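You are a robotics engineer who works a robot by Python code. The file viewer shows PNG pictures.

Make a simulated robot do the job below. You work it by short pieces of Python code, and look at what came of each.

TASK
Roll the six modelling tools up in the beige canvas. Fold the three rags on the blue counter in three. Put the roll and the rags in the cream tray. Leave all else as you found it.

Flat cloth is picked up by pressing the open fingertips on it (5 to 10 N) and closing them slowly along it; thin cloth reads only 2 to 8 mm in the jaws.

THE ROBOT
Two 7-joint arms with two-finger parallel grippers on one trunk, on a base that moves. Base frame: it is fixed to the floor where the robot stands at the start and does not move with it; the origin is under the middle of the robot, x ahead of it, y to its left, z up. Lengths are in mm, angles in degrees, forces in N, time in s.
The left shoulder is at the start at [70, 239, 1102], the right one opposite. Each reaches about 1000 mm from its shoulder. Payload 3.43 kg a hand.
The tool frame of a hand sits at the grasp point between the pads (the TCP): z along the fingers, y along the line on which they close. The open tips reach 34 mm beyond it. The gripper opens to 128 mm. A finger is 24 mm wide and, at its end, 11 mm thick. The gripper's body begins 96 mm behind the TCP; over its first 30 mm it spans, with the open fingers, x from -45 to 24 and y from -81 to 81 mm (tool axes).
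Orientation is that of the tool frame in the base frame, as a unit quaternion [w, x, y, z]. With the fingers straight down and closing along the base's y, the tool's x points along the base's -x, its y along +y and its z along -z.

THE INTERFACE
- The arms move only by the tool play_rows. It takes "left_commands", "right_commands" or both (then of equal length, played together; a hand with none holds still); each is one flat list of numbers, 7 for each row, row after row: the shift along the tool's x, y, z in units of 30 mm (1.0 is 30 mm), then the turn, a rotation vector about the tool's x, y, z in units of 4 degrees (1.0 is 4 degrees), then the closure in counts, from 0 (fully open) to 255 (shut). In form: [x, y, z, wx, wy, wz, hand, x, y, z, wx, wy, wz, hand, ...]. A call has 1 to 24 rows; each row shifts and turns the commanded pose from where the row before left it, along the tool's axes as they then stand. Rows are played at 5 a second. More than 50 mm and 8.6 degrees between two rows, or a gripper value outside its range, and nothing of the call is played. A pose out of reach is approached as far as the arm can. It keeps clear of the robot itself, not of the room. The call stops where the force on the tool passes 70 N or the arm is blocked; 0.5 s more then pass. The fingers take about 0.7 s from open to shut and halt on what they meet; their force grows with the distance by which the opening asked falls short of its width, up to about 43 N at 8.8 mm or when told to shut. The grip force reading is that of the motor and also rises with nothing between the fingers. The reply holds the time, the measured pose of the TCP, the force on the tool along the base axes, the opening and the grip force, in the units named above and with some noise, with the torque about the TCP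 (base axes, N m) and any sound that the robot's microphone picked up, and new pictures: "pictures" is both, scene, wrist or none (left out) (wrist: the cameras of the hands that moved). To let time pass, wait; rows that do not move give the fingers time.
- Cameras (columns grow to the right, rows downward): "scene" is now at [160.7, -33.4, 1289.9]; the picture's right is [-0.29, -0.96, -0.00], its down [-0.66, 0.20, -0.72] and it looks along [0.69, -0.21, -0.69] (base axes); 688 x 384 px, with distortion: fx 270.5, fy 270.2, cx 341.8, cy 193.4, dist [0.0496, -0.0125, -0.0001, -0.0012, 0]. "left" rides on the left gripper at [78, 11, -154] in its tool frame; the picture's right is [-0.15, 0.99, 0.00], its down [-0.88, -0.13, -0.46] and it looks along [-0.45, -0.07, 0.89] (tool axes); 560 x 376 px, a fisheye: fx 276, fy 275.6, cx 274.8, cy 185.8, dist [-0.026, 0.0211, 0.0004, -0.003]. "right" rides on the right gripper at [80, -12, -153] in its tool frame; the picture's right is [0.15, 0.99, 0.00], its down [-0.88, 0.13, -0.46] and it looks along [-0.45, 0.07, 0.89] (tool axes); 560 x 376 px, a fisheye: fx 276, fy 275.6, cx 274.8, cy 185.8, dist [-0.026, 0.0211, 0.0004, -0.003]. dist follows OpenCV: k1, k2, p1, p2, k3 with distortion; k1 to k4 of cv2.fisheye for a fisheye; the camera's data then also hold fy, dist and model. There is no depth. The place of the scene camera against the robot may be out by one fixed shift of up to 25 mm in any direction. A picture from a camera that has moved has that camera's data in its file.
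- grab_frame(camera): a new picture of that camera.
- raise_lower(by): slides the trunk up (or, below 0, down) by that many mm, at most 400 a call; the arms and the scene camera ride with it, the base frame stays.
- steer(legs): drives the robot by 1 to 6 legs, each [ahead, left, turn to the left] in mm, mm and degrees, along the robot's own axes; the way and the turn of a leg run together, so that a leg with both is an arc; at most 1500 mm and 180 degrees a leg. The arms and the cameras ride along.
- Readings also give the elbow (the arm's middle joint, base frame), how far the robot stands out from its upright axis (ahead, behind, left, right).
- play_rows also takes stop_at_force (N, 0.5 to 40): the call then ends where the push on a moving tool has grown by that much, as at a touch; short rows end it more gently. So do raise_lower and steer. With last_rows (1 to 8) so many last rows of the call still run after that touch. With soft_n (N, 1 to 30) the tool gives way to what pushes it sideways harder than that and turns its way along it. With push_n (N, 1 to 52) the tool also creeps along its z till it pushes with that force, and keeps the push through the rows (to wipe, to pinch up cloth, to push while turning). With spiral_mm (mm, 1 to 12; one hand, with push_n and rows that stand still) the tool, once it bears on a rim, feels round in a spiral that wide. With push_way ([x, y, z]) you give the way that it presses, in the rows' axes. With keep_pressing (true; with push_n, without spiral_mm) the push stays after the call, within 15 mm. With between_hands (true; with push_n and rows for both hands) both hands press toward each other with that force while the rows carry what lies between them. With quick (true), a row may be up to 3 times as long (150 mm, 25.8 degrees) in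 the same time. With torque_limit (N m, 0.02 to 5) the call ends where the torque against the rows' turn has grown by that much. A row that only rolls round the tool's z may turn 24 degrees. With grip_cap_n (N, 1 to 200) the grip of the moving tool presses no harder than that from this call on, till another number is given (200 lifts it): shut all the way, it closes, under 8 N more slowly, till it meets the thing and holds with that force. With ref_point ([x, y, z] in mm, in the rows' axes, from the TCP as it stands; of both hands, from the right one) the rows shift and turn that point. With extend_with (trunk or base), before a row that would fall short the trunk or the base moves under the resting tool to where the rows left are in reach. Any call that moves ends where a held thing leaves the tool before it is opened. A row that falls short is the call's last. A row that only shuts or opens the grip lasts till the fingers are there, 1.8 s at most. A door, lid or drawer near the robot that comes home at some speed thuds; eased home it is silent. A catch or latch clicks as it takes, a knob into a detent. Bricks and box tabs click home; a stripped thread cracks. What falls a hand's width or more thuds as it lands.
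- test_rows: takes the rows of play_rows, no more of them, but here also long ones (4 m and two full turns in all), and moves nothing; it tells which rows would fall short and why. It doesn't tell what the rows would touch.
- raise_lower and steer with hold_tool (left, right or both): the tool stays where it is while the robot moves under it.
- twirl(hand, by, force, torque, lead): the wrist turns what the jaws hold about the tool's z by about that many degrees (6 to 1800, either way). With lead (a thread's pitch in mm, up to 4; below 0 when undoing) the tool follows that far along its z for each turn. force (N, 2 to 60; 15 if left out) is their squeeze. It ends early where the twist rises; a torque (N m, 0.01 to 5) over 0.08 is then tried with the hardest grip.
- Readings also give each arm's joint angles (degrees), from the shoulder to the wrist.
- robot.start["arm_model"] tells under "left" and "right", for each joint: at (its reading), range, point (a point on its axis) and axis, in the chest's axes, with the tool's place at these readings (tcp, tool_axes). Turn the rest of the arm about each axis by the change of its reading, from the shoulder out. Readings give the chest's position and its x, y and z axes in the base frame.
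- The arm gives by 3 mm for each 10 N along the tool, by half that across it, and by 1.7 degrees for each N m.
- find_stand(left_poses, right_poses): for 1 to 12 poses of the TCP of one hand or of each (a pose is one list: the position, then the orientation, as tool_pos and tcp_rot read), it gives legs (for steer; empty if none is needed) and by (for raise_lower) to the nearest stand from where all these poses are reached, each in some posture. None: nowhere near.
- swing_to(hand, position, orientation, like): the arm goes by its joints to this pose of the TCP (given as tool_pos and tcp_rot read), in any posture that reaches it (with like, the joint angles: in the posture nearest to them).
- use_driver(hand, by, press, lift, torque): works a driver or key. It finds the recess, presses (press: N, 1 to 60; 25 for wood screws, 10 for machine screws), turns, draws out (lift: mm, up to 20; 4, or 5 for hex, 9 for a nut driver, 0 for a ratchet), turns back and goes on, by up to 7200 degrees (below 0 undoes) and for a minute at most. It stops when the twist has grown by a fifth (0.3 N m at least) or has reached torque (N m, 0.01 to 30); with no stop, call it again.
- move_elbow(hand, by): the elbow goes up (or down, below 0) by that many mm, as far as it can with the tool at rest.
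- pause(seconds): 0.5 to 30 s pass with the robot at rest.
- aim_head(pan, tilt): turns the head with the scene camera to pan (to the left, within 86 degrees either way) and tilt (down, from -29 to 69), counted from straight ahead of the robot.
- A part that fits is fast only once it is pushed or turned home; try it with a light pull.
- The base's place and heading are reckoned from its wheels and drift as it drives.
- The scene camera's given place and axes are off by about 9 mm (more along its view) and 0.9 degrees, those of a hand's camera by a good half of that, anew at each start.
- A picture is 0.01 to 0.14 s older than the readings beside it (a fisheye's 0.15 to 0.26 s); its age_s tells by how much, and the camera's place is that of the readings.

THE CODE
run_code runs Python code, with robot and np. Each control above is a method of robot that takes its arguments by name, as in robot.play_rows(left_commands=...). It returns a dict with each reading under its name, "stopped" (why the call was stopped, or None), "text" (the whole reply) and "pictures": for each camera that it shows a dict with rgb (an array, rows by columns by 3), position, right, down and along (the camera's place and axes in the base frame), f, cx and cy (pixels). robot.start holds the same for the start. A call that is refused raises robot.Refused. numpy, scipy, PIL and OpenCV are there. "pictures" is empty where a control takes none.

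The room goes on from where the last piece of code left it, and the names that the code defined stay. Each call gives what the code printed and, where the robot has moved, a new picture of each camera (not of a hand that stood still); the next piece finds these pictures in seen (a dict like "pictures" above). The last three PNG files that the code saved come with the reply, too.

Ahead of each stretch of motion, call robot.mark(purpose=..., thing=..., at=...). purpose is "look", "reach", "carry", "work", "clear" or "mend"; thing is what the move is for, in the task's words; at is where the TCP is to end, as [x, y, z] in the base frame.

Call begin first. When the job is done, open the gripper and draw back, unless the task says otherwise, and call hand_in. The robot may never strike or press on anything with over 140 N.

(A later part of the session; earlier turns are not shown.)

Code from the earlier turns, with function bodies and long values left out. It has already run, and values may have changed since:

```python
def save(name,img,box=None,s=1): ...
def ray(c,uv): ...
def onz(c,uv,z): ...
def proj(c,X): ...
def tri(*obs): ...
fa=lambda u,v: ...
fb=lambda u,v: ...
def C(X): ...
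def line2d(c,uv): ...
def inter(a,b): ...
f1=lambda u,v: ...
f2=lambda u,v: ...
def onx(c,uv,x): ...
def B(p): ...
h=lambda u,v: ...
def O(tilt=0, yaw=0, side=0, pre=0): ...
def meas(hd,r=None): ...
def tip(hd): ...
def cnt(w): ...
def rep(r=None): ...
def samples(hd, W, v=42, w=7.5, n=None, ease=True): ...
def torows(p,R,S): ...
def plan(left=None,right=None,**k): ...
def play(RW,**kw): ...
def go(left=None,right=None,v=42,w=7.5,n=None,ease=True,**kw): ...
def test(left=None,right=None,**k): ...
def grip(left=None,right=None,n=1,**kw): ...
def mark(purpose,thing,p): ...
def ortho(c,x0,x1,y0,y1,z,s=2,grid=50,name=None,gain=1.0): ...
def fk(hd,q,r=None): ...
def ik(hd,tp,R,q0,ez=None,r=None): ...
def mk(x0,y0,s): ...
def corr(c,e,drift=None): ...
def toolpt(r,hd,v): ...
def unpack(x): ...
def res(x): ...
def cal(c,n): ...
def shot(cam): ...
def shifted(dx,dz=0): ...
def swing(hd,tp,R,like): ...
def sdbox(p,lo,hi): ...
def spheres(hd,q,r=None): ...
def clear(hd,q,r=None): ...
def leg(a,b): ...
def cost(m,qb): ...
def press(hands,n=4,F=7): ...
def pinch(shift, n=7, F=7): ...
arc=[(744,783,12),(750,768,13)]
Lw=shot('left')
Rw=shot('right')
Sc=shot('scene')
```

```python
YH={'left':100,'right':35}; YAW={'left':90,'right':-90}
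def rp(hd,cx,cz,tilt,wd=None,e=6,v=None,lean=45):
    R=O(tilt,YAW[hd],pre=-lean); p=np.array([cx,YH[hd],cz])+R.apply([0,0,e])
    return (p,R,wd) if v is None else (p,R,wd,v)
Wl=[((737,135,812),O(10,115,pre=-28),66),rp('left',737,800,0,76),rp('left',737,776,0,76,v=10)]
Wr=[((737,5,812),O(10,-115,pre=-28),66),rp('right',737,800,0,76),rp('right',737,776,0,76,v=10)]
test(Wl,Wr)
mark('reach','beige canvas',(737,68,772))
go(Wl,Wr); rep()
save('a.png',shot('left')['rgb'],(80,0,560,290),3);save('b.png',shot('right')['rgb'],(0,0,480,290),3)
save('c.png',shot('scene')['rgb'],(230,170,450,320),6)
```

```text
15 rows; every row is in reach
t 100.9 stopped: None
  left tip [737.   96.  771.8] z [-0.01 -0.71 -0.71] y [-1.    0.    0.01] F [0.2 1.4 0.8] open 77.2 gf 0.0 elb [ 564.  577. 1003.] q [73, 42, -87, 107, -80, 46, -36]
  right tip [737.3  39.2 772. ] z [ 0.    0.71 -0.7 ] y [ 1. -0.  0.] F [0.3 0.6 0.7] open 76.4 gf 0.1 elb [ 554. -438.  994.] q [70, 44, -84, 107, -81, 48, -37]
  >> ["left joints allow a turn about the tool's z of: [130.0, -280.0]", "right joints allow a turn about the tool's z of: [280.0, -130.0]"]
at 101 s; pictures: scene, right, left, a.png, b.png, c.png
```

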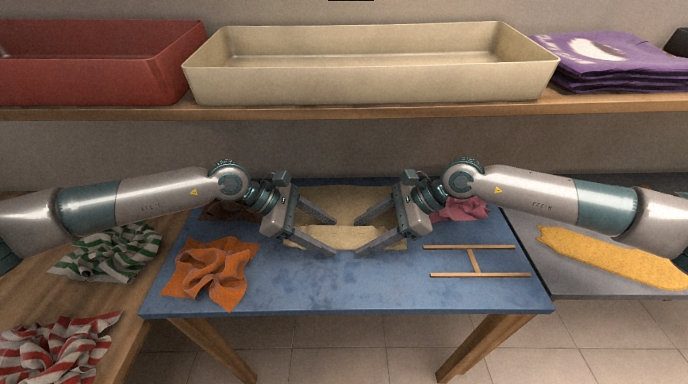

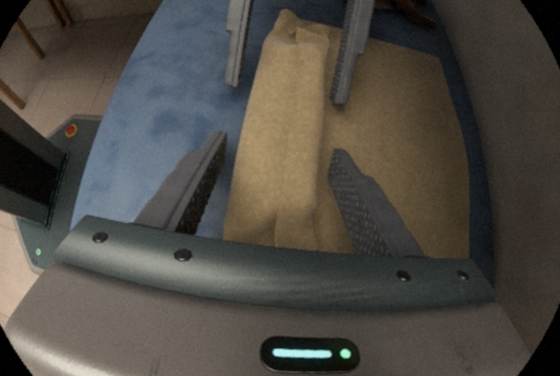

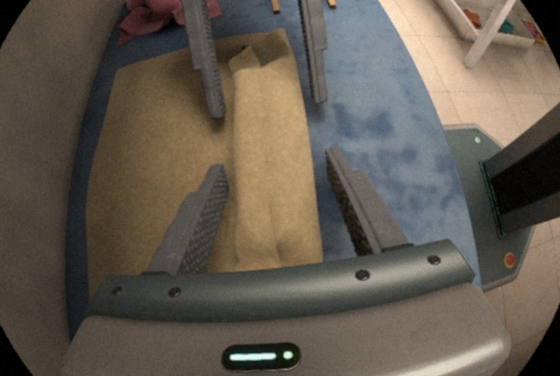

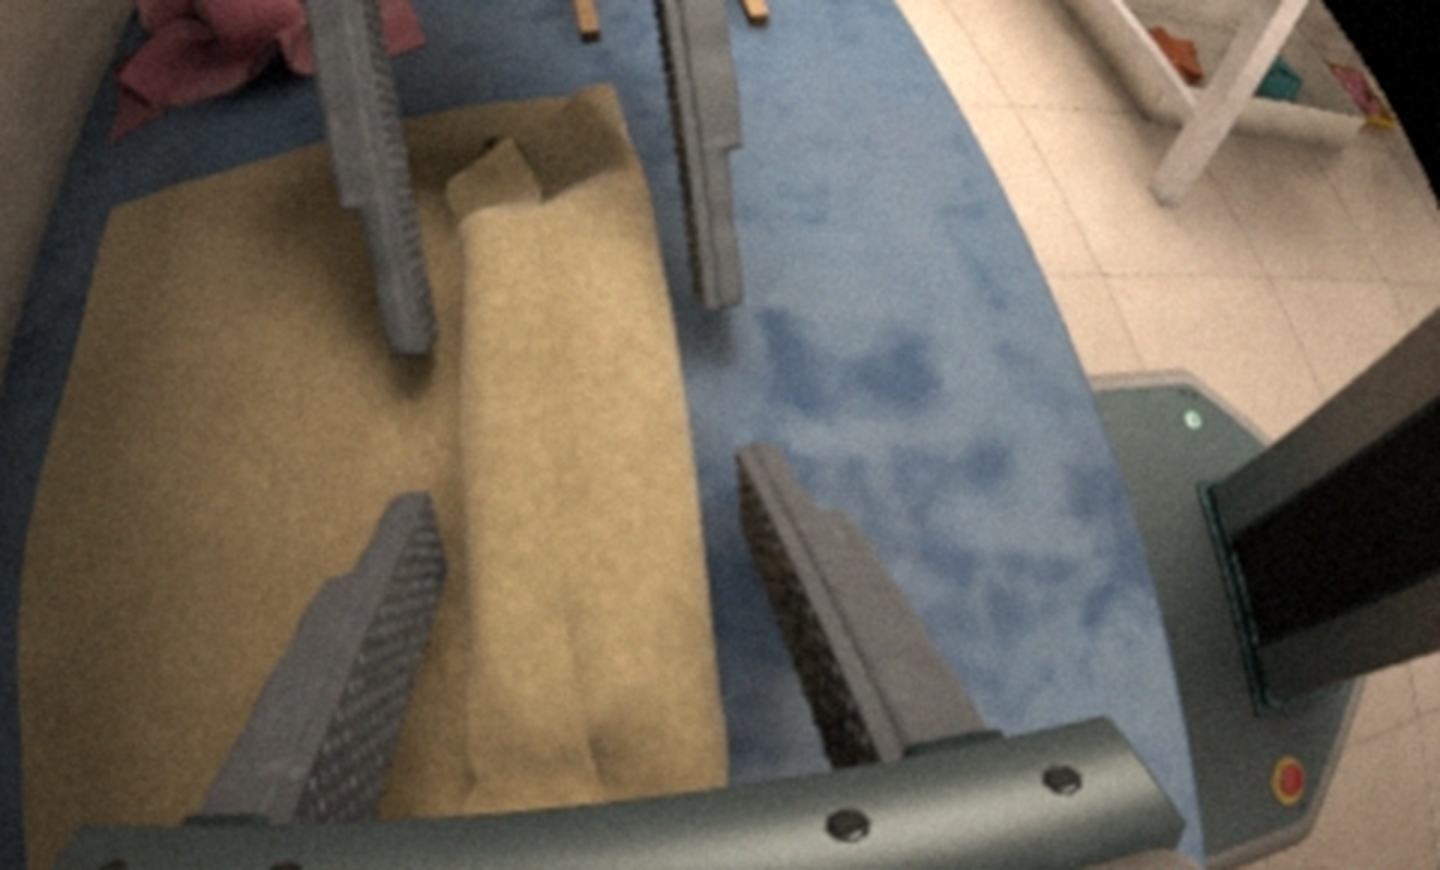

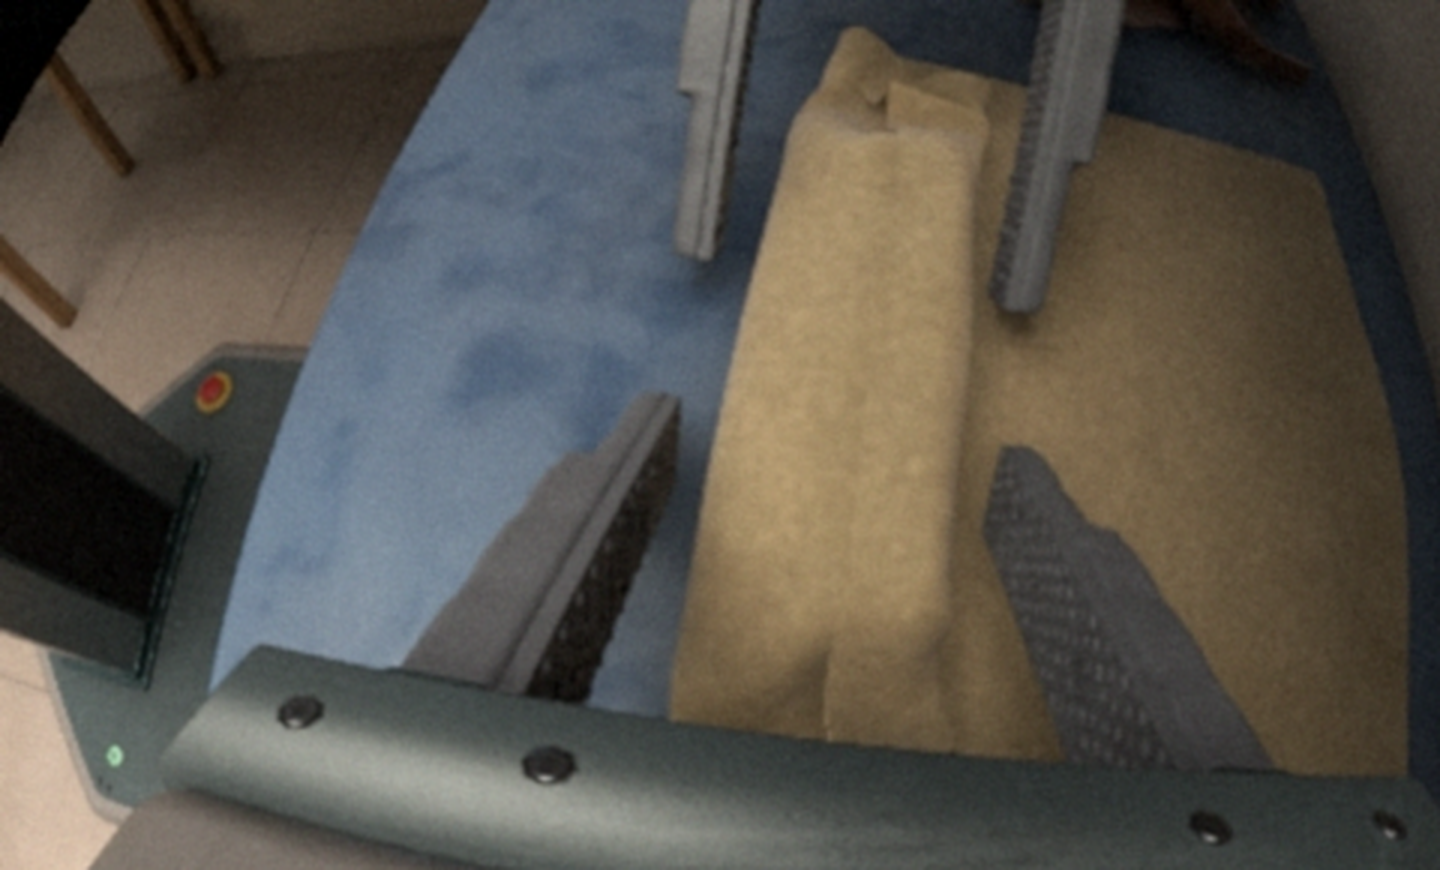

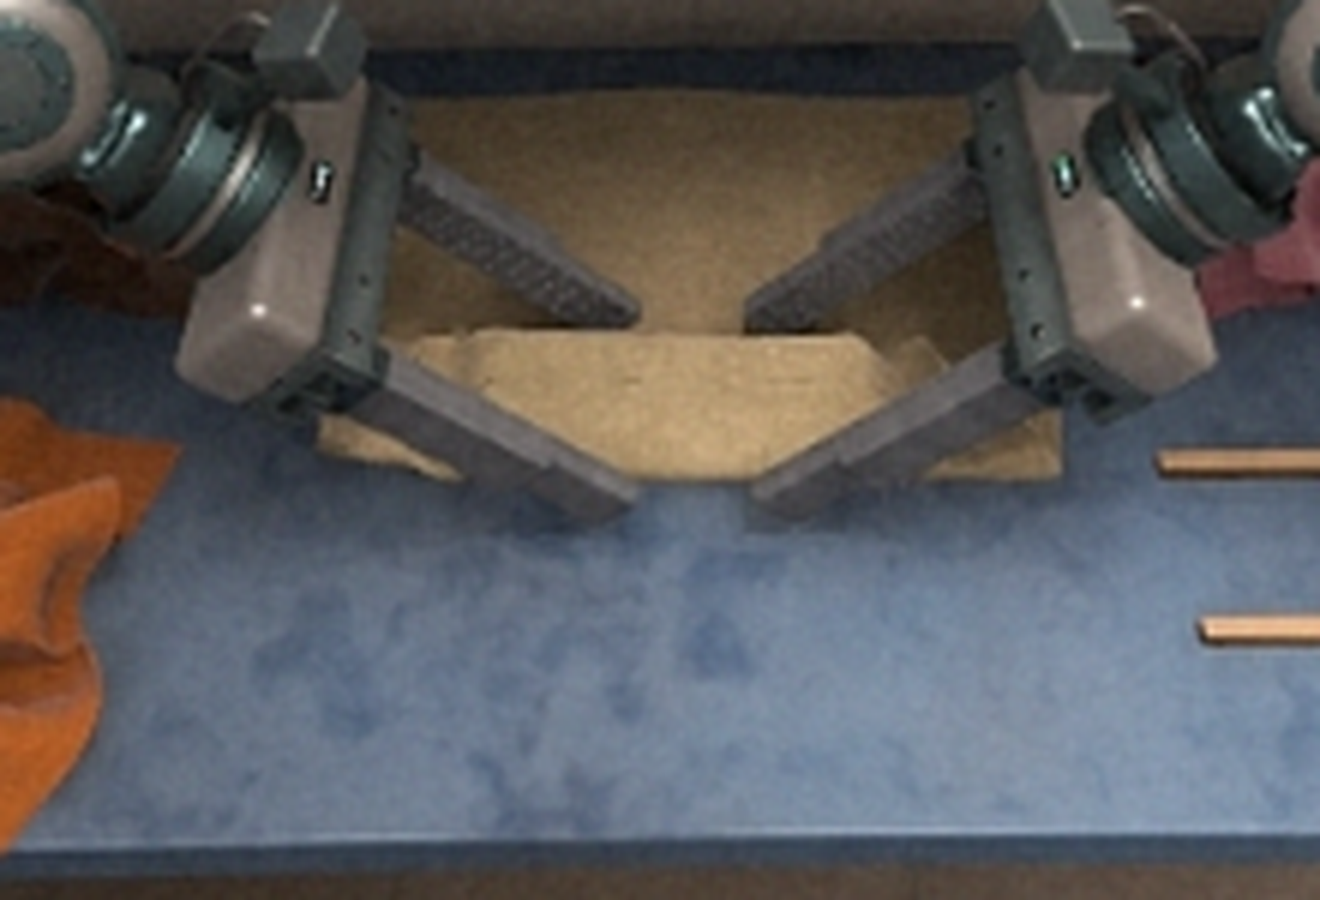

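```python
mark('work','beige canvas',(733,68,771))
go([rp('left',735,775,0,50,v=1),rp('left',733,775,0,30,v=1)],[rp('right',735,775,0,50,v=1),rp('right',733,775,0,30,v=1)],n=6,ease=False,grip_cap_n=22)
rep()
save('a.png',shot('left')['rgb'],(150,0,420,240),4);save('b.png',shot('right')['rgb'],(150,0,420,240),4)
save('c.png',shot('scene')['rgb'],(230,170,450,320),6)
```

```text
t 103.3 stopped: None
  left tip [733.3  95.5 770.8] z [-0.   -0.71 -0.71] y [-1.  0.  0.] F [2.5 0.9 0.3] open 40.2 gf 19.3 elb [ 563.  578. 1002.] q [72, 42, -88, 108, -81, 45, -36]
  right tip [732.7  38.8 771.2] z [-0.    0.71 -0.71] y [ 1. -0. -0.] F [-2.1  0.5  2.9] open 40.6 gf 19.6 elb [ 553. -440.  993.] q [70, 44, -84, 108, -81, 48, -37]
  >> ["left joints allow a turn about the tool's z of: [130.0, -290.0]", "right joints allow a turn about the tool's z of: [280.0, -130.0]"]
at 104 s; pictures: scene, right, left, a.png, b.png, c.png
```

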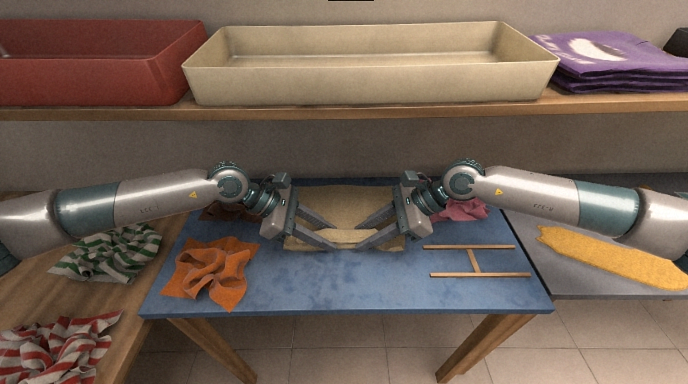

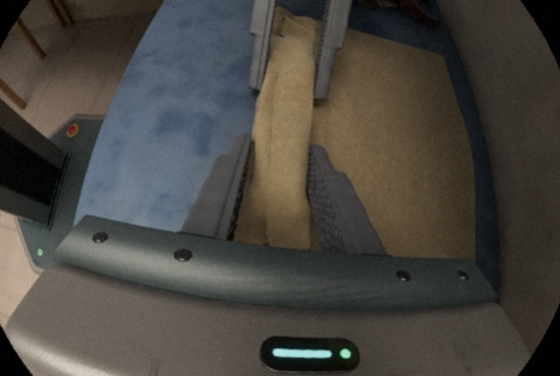

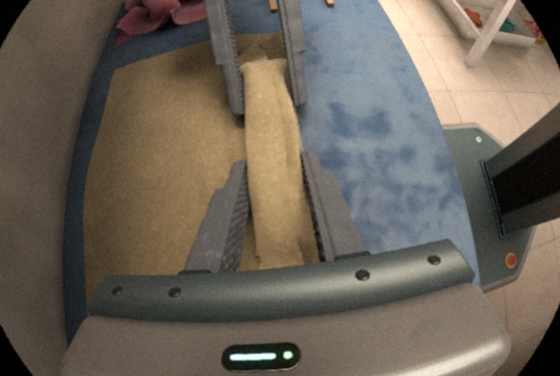

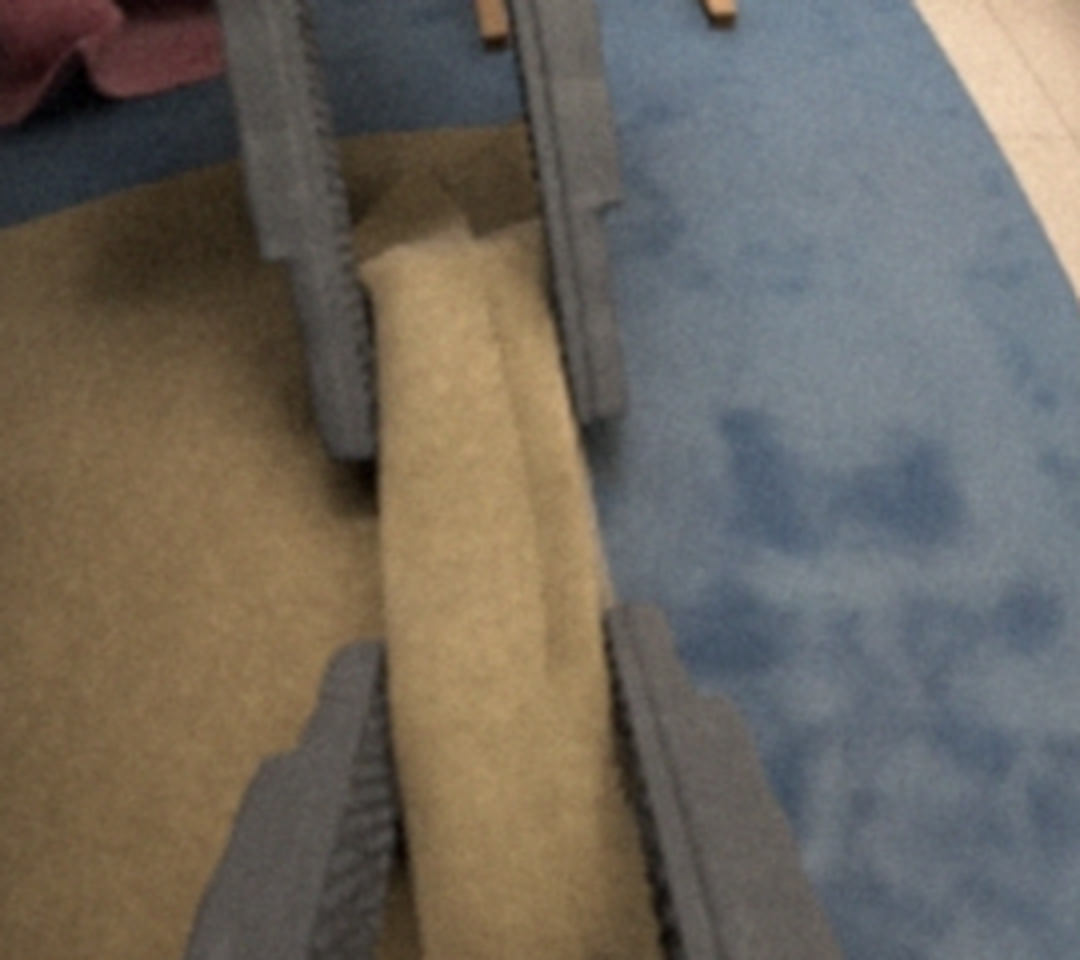

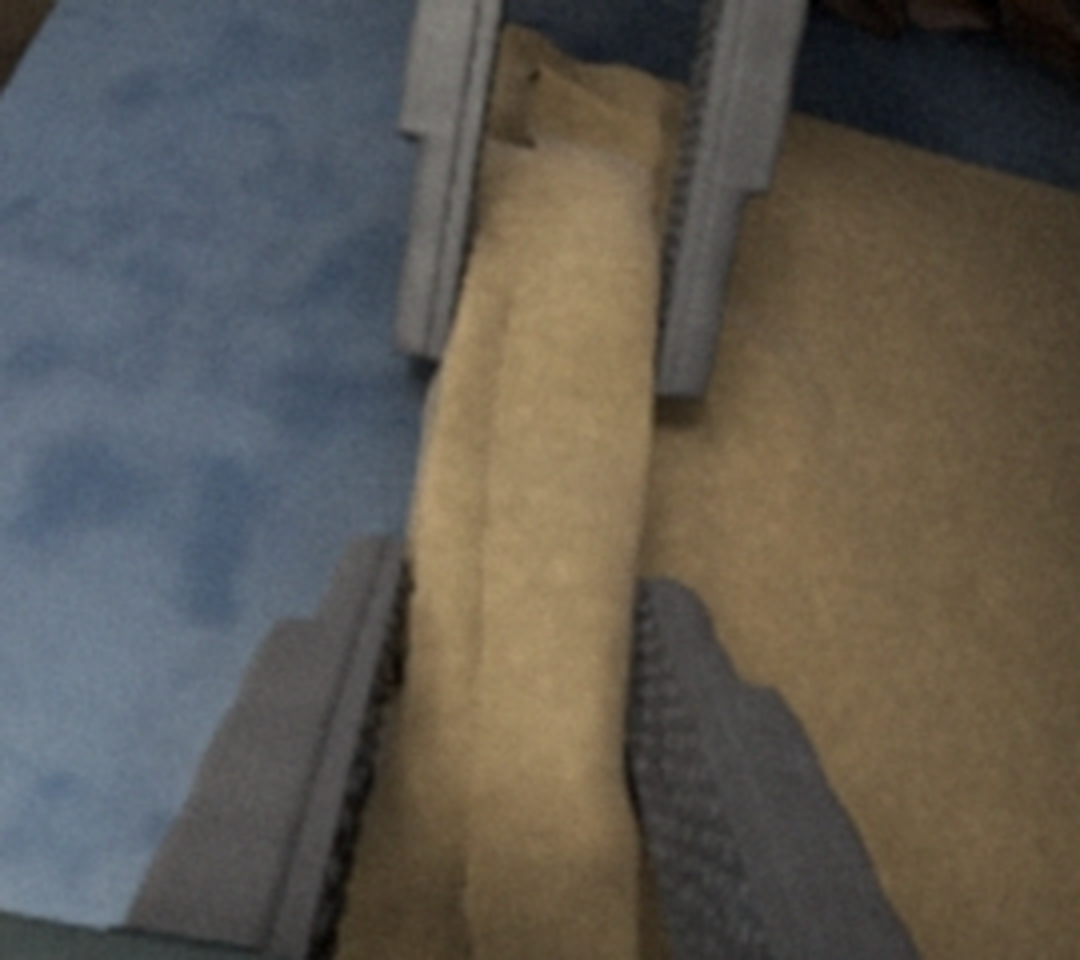

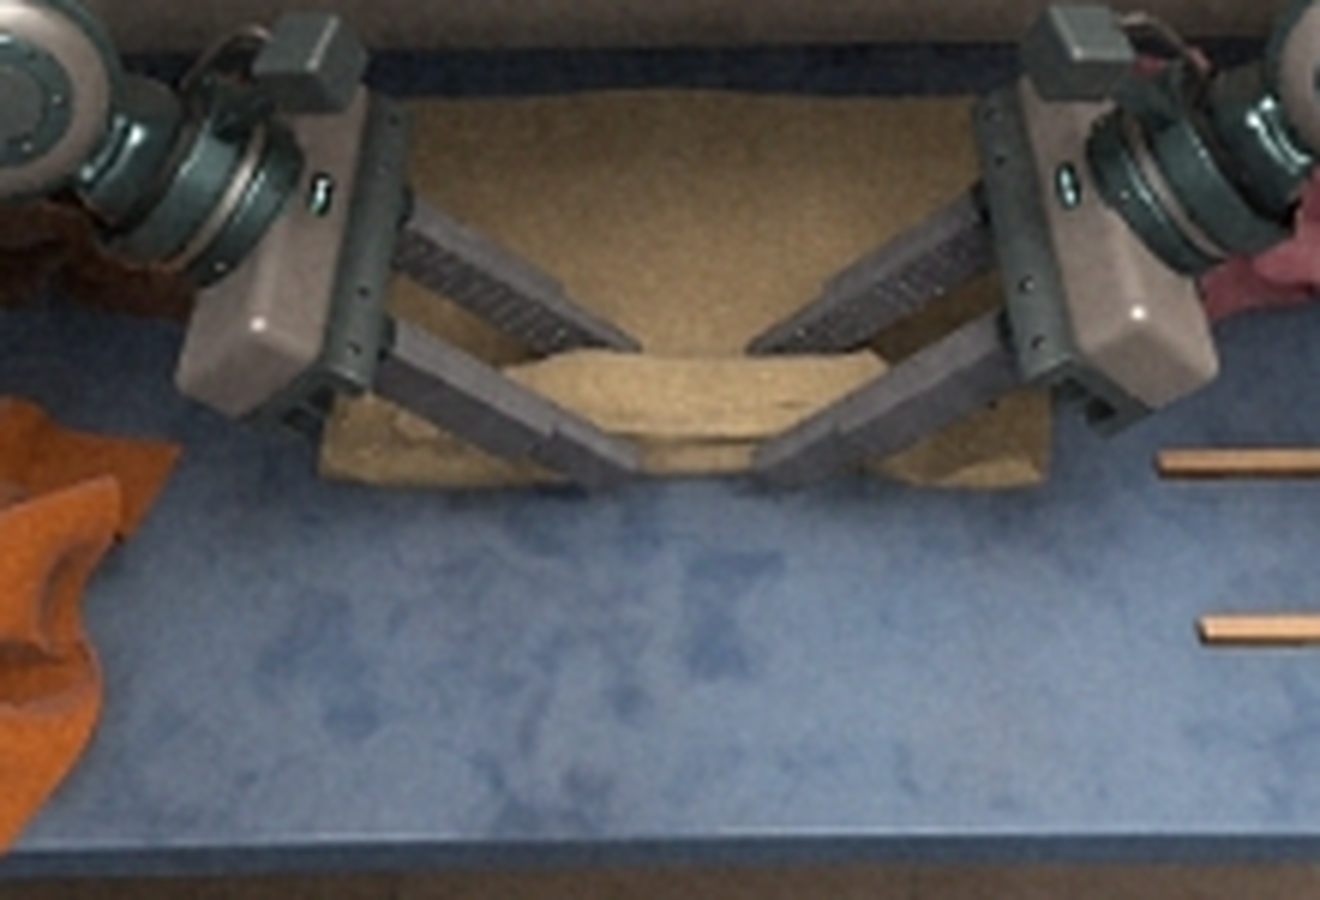

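```python
mark('work','beige canvas',(703,96,795))
grip(left=56)
go(left=[rp('left',735,797,0,56),rp('left',722,811,0,56),rp('left',703,806,0,56)],v=16)
go(left=[rp('left',703,780,0,56)],v=3,ease=False,stop_at_force=3)
rep()
save('a.png',shot('left')['rgb'],(150,0,420,240),4);save('b.png',shot('right')['rgb'],(150,0,420,240),4)
save('c.png',shot('scene')['rgb'],(230,170,450,320),6)
```

```text
STOP stopped in row 6 (left hand): the force on the tool changed by as much as was asked; the commanded pose now lies on the row's line, as far along as the tool got
t 108.2 stopped: stopped in row 6 (left hand): the force on the tool changed by as much as was asked; the commanded pose now lies on the row's line, as far along as the tool got
  left tip [703.2  95.9 791.5] z [-0.   -0.71 -0.71] y [-1.  0. -0.] F [0.7 1.1 1.6] open 56.2 gf 0.1 elb [ 554.  592. 1012.] q [74, 45, -87, 114, -84, 45, -29]
  right tip [733.8  38.7 771.5] z [ 0.01  0.71 -0.71] y [ 1.   -0.02 -0.  ] F [0.5 1.  0.6] open 41.0 gf 21.4 elb [ 552. -441.  994.] q [70, 44, -84, 108, -82, 47, -35]
  >> ["left joints allow a turn about the tool's z of: [140.0, -290.0]", "stopped in row 6 (left hand): the force on the tool changed by as much as was asked; the commanded pose now lies on the row's line, as far along as the tool got"]
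at 109 s; pictures: scene, left, a.png, b.png, c.png
```

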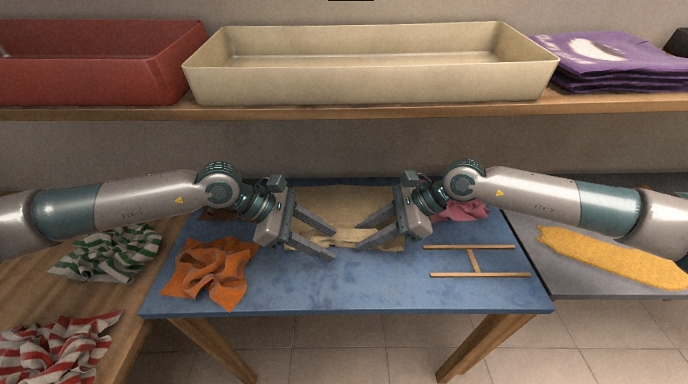

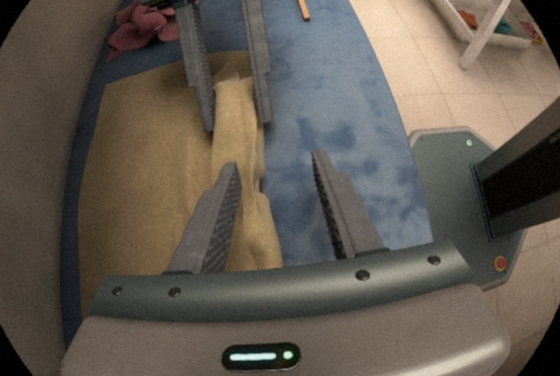

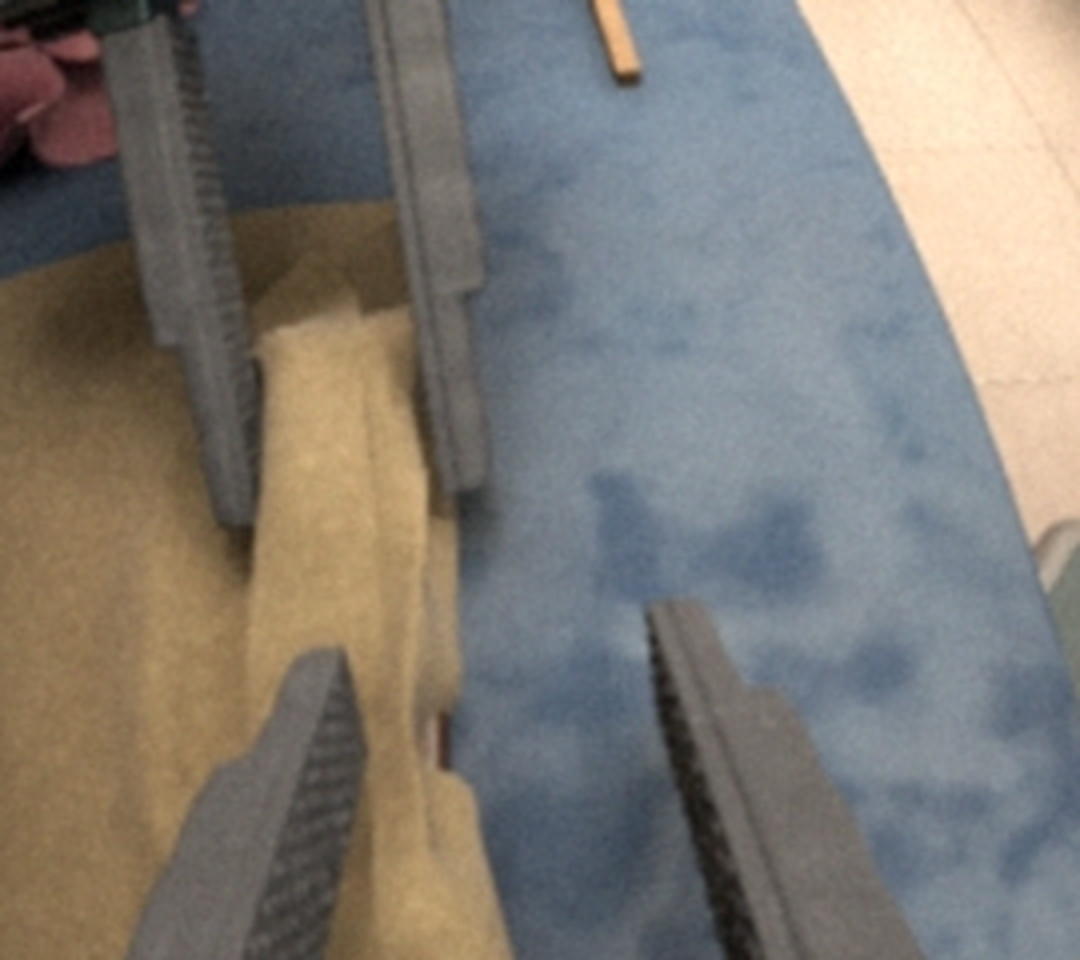

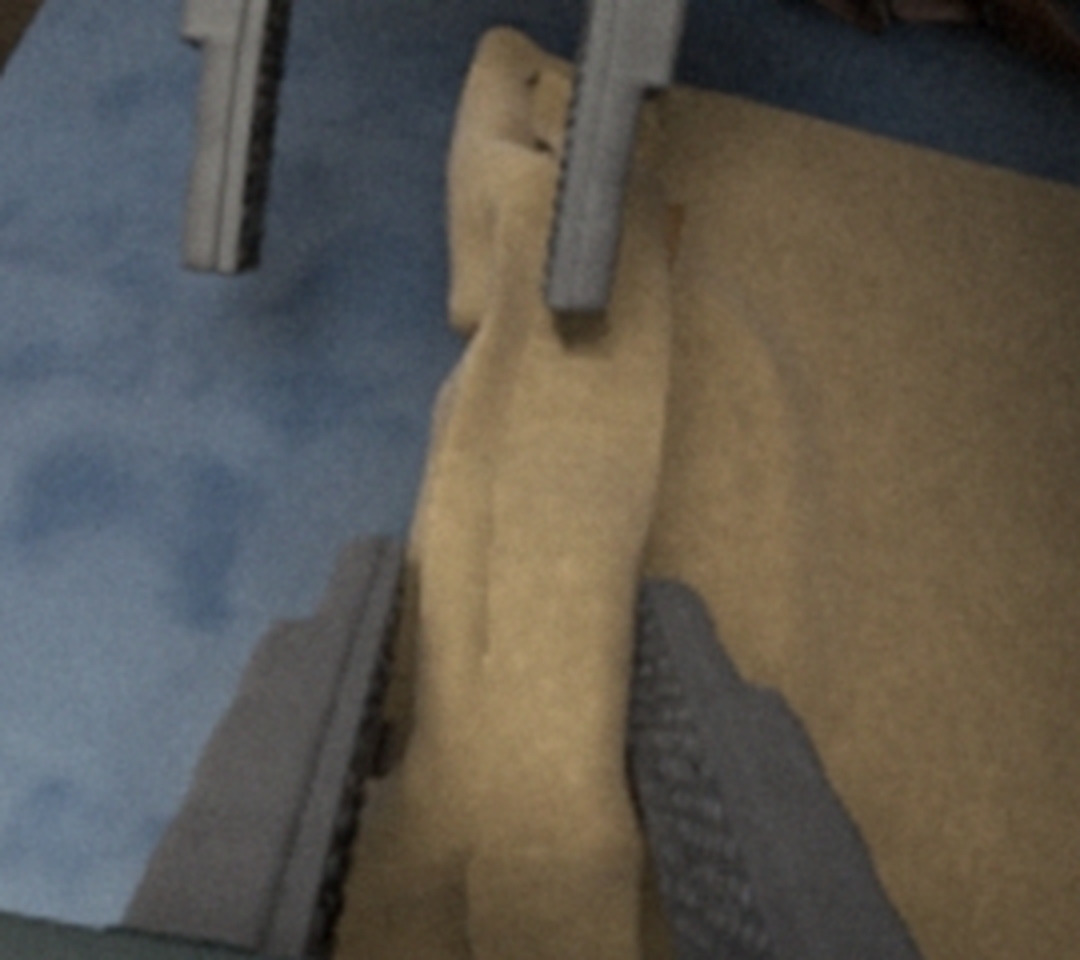

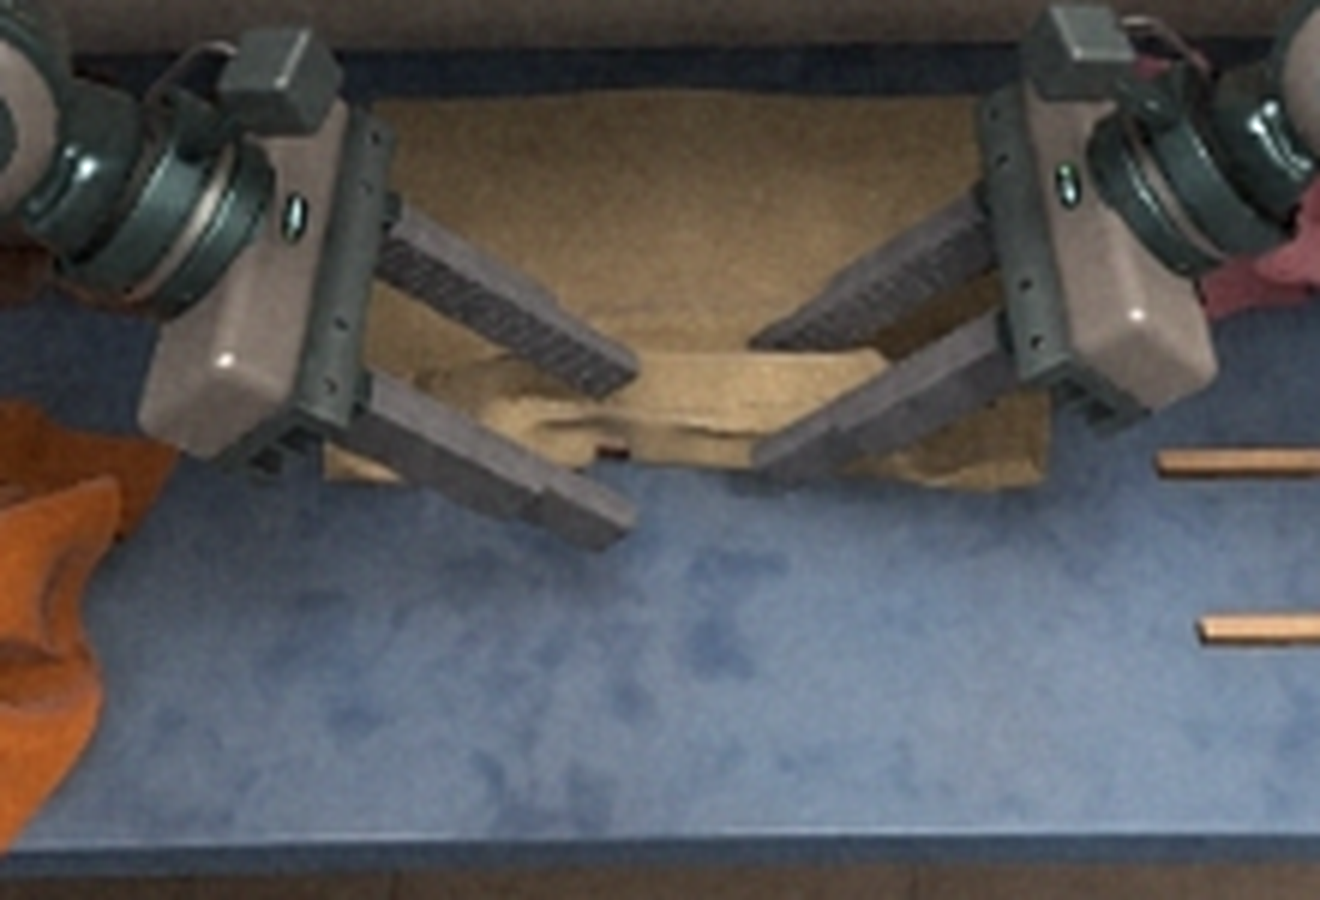

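```python
grip(right=30,n=2,grip_cap_n=6); rep()
mark('work','beige canvas',(731,96,772))
go(left=[rp('left',714,795.3,0,56),rp('left',727,794,0,56),rp('left',731,786,0,56),rp('left',731,776,0,56)],v=5,ease=False,stop_at_force=7)
rep()
save('a.png',shot('left')['rgb'],(150,0,420,240),4);save('b.png',shot('right')['rgb'],(150,0,420,240),4)
save('c.png',shot('scene')['rgb'],(230,170,450,320),6)
```

```text
t 112.5 stopped: None
  left tip [703.2  95.8 791.5] z [-0.   -0.71 -0.71] y [-1.  0. -0.] F [0.3 1.6 1. ] open 56.2 gf 0.1 elb [ 554.  591. 1012.] q [74, 45, -87, 114, -84, 45, -29]
  right tip [733.9  38.6 771.9] z [ 0.01  0.71 -0.71] y [ 1.   -0.01 -0.  ] F [0.8 0.8 0.3] open 41.7 gf 8.5 elb [ 553. -440.  994.] q [70, 44, -84, 108, -82, 47, -35]
  >> ["right joints allow a turn about the tool's z of: [280.0, -130.0]"]
STOP stopped in row 8 (left hand): the force on the tool changed by as much as was asked; the commanded pose now lies on the row's line, as far along as the tool got
t 114.8 stopped: stopped in row 8 (left hand): the force on the tool changed by as much as was asked; the commanded pose now lies on the row's line, as far along as the tool got
  left tip [730.4  95.5 789.4] z [ 0.   -0.71 -0.71] y [-1.   -0.   -0.01] F [0.3 1.4 0.9] open 56.2 gf 0.0 elb [ 561.  581. 1008.] q [73, 43, -86, 109, -82, 46, -33]
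  right tip [734.   38.2 772.4] z [ 0.01  0.71 -0.71] y [ 1.   -0.01 -0.  ] F [-0.3  1.2  0.6] open 41.7 gf 8.6 elb [ 553. -440.  994.] q [70, 44, -84, 108, -82, 47, -36]
  >> ["left joints allow a turn about the tool's z of: [140.0, -280.0]", "stopped in row 8 (left hand): the force on the tool changed by as much as was asked; the commanded pose now lies on the row's line, as far along as the tool got"]
at 116 s; pictures: scene, left, a.png, b.png, c.png
```

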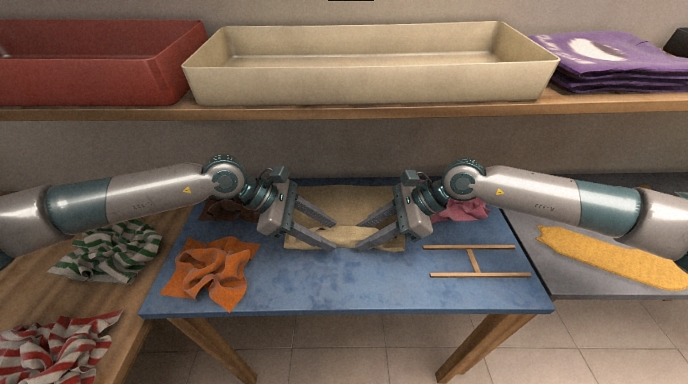

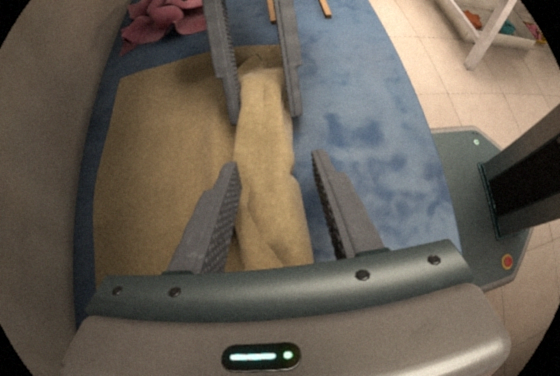

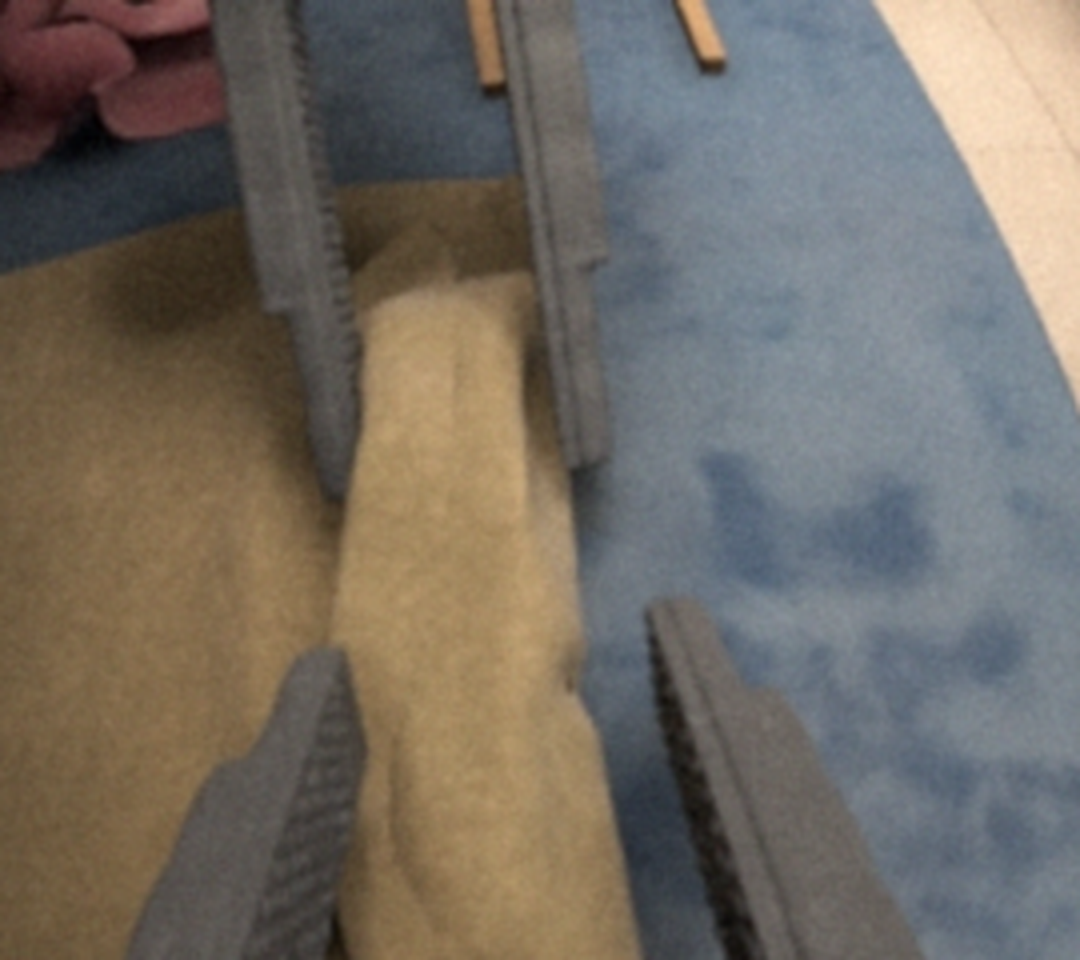

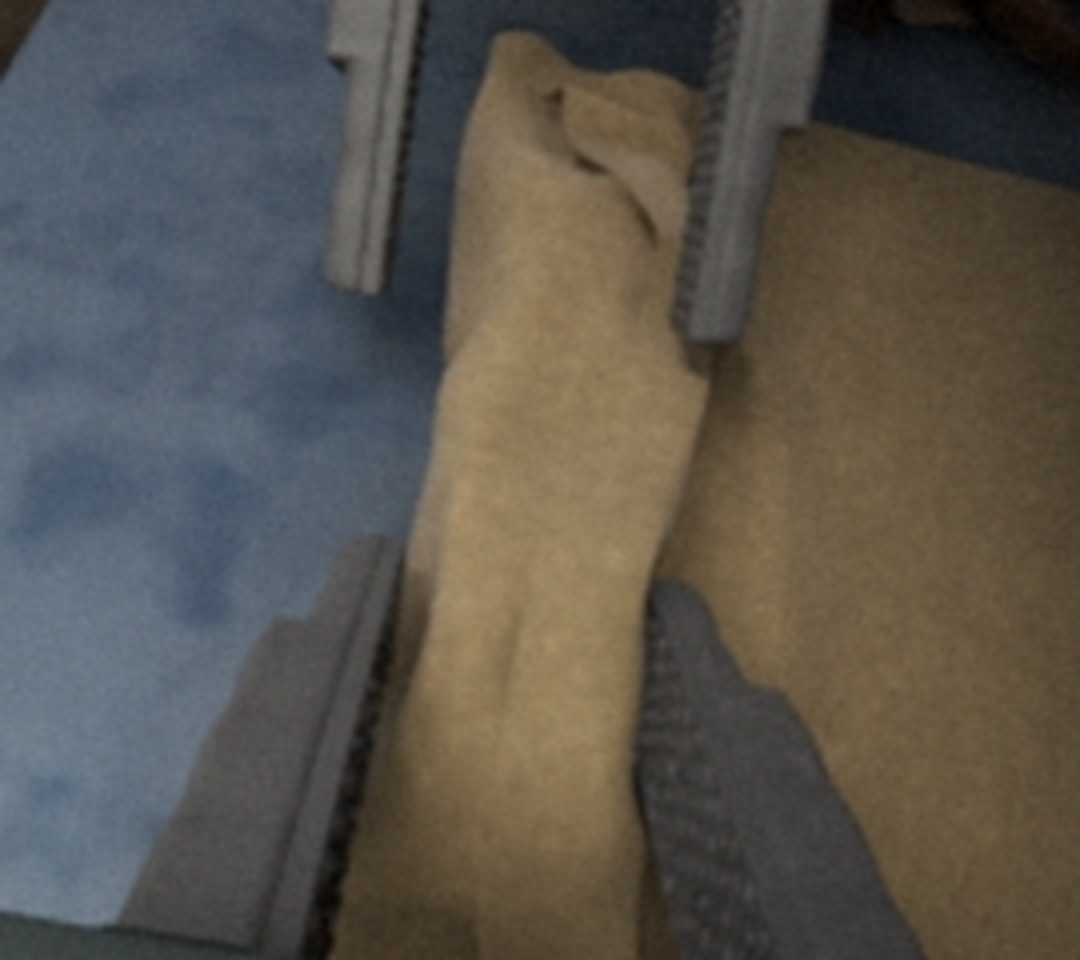

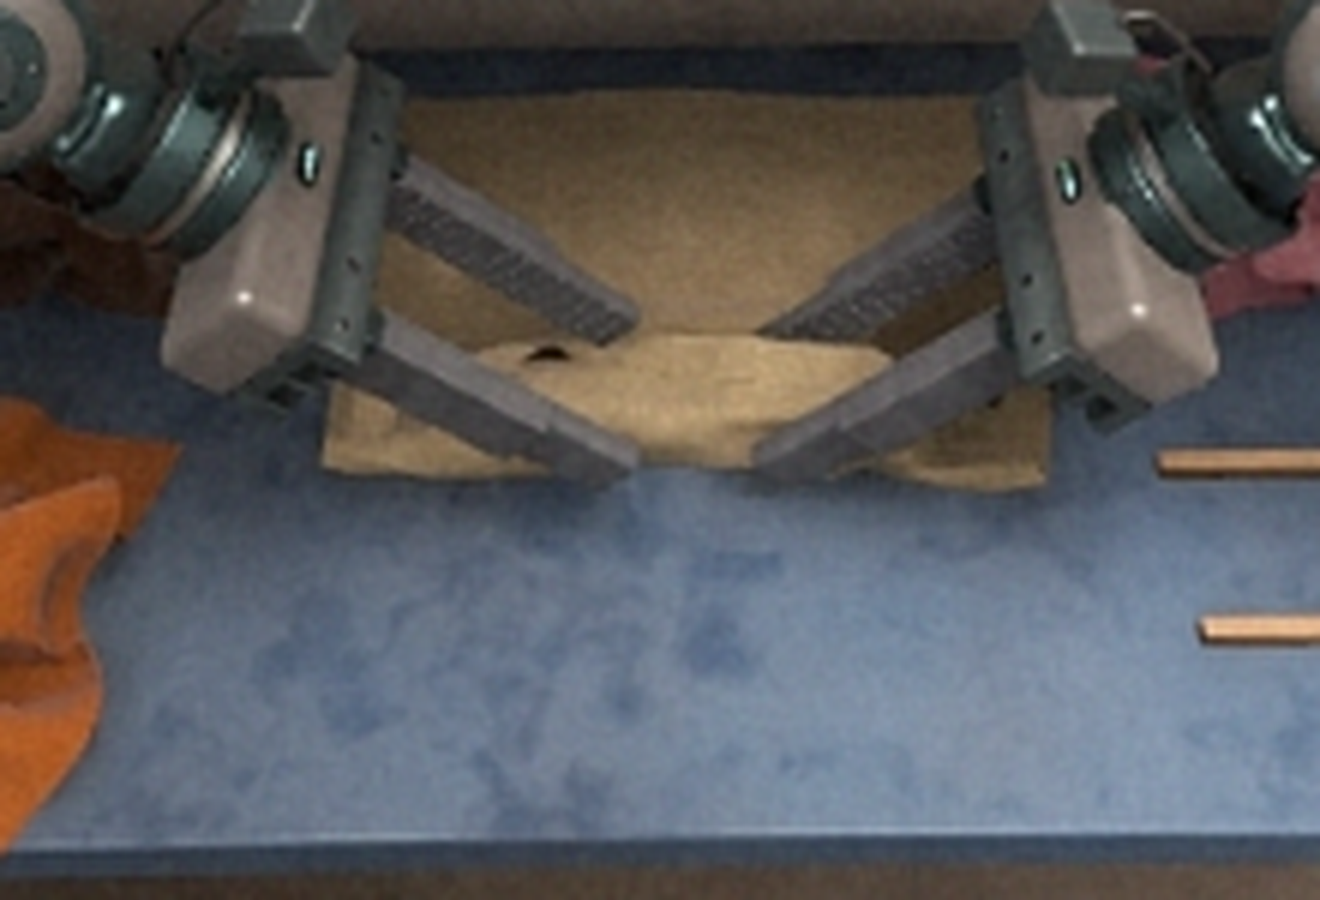

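```python
go(left=[rp('left',737,793,0,56),rp('left',738,785,0,56),rp('left',737,776,0,56)],v=5,ease=False,stop_at_force=7)
rep()
save('a.png',shot('left')['rgb'],(150,0,420,240),4);save('b.png',shot('right')['rgb'],(150,0,420,240),4)
save('c.png',shot('scene')['rgb'],(230,170,450,320),6)
```

```text
t 120.0 stopped: None
  left tip [737.9  95.8 772.4] z [-0.   -0.7  -0.71] y [-1.   -0.    0.01] F [0.1 1.8 2.3] open 56.2 gf 0.1 elb [564. 576. 999.] q [72, 42, -86, 107, -81, 47, -35]
  right tip [734.   38.3 772.8] z [ 0.01  0.71 -0.71] y [ 1.   -0.01 -0.  ] F [ 0.6  1.  -0.2] open 41.3 gf 7.1 elb [ 553. -440.  995.] q [70, 44, -84, 108, -82, 47, -36]
  >> ["left joints allow a turn about the tool's z of: [130.0, -280.0]"]
at 121 s; pictures: scene, left, a.png, b.png, c.png
```

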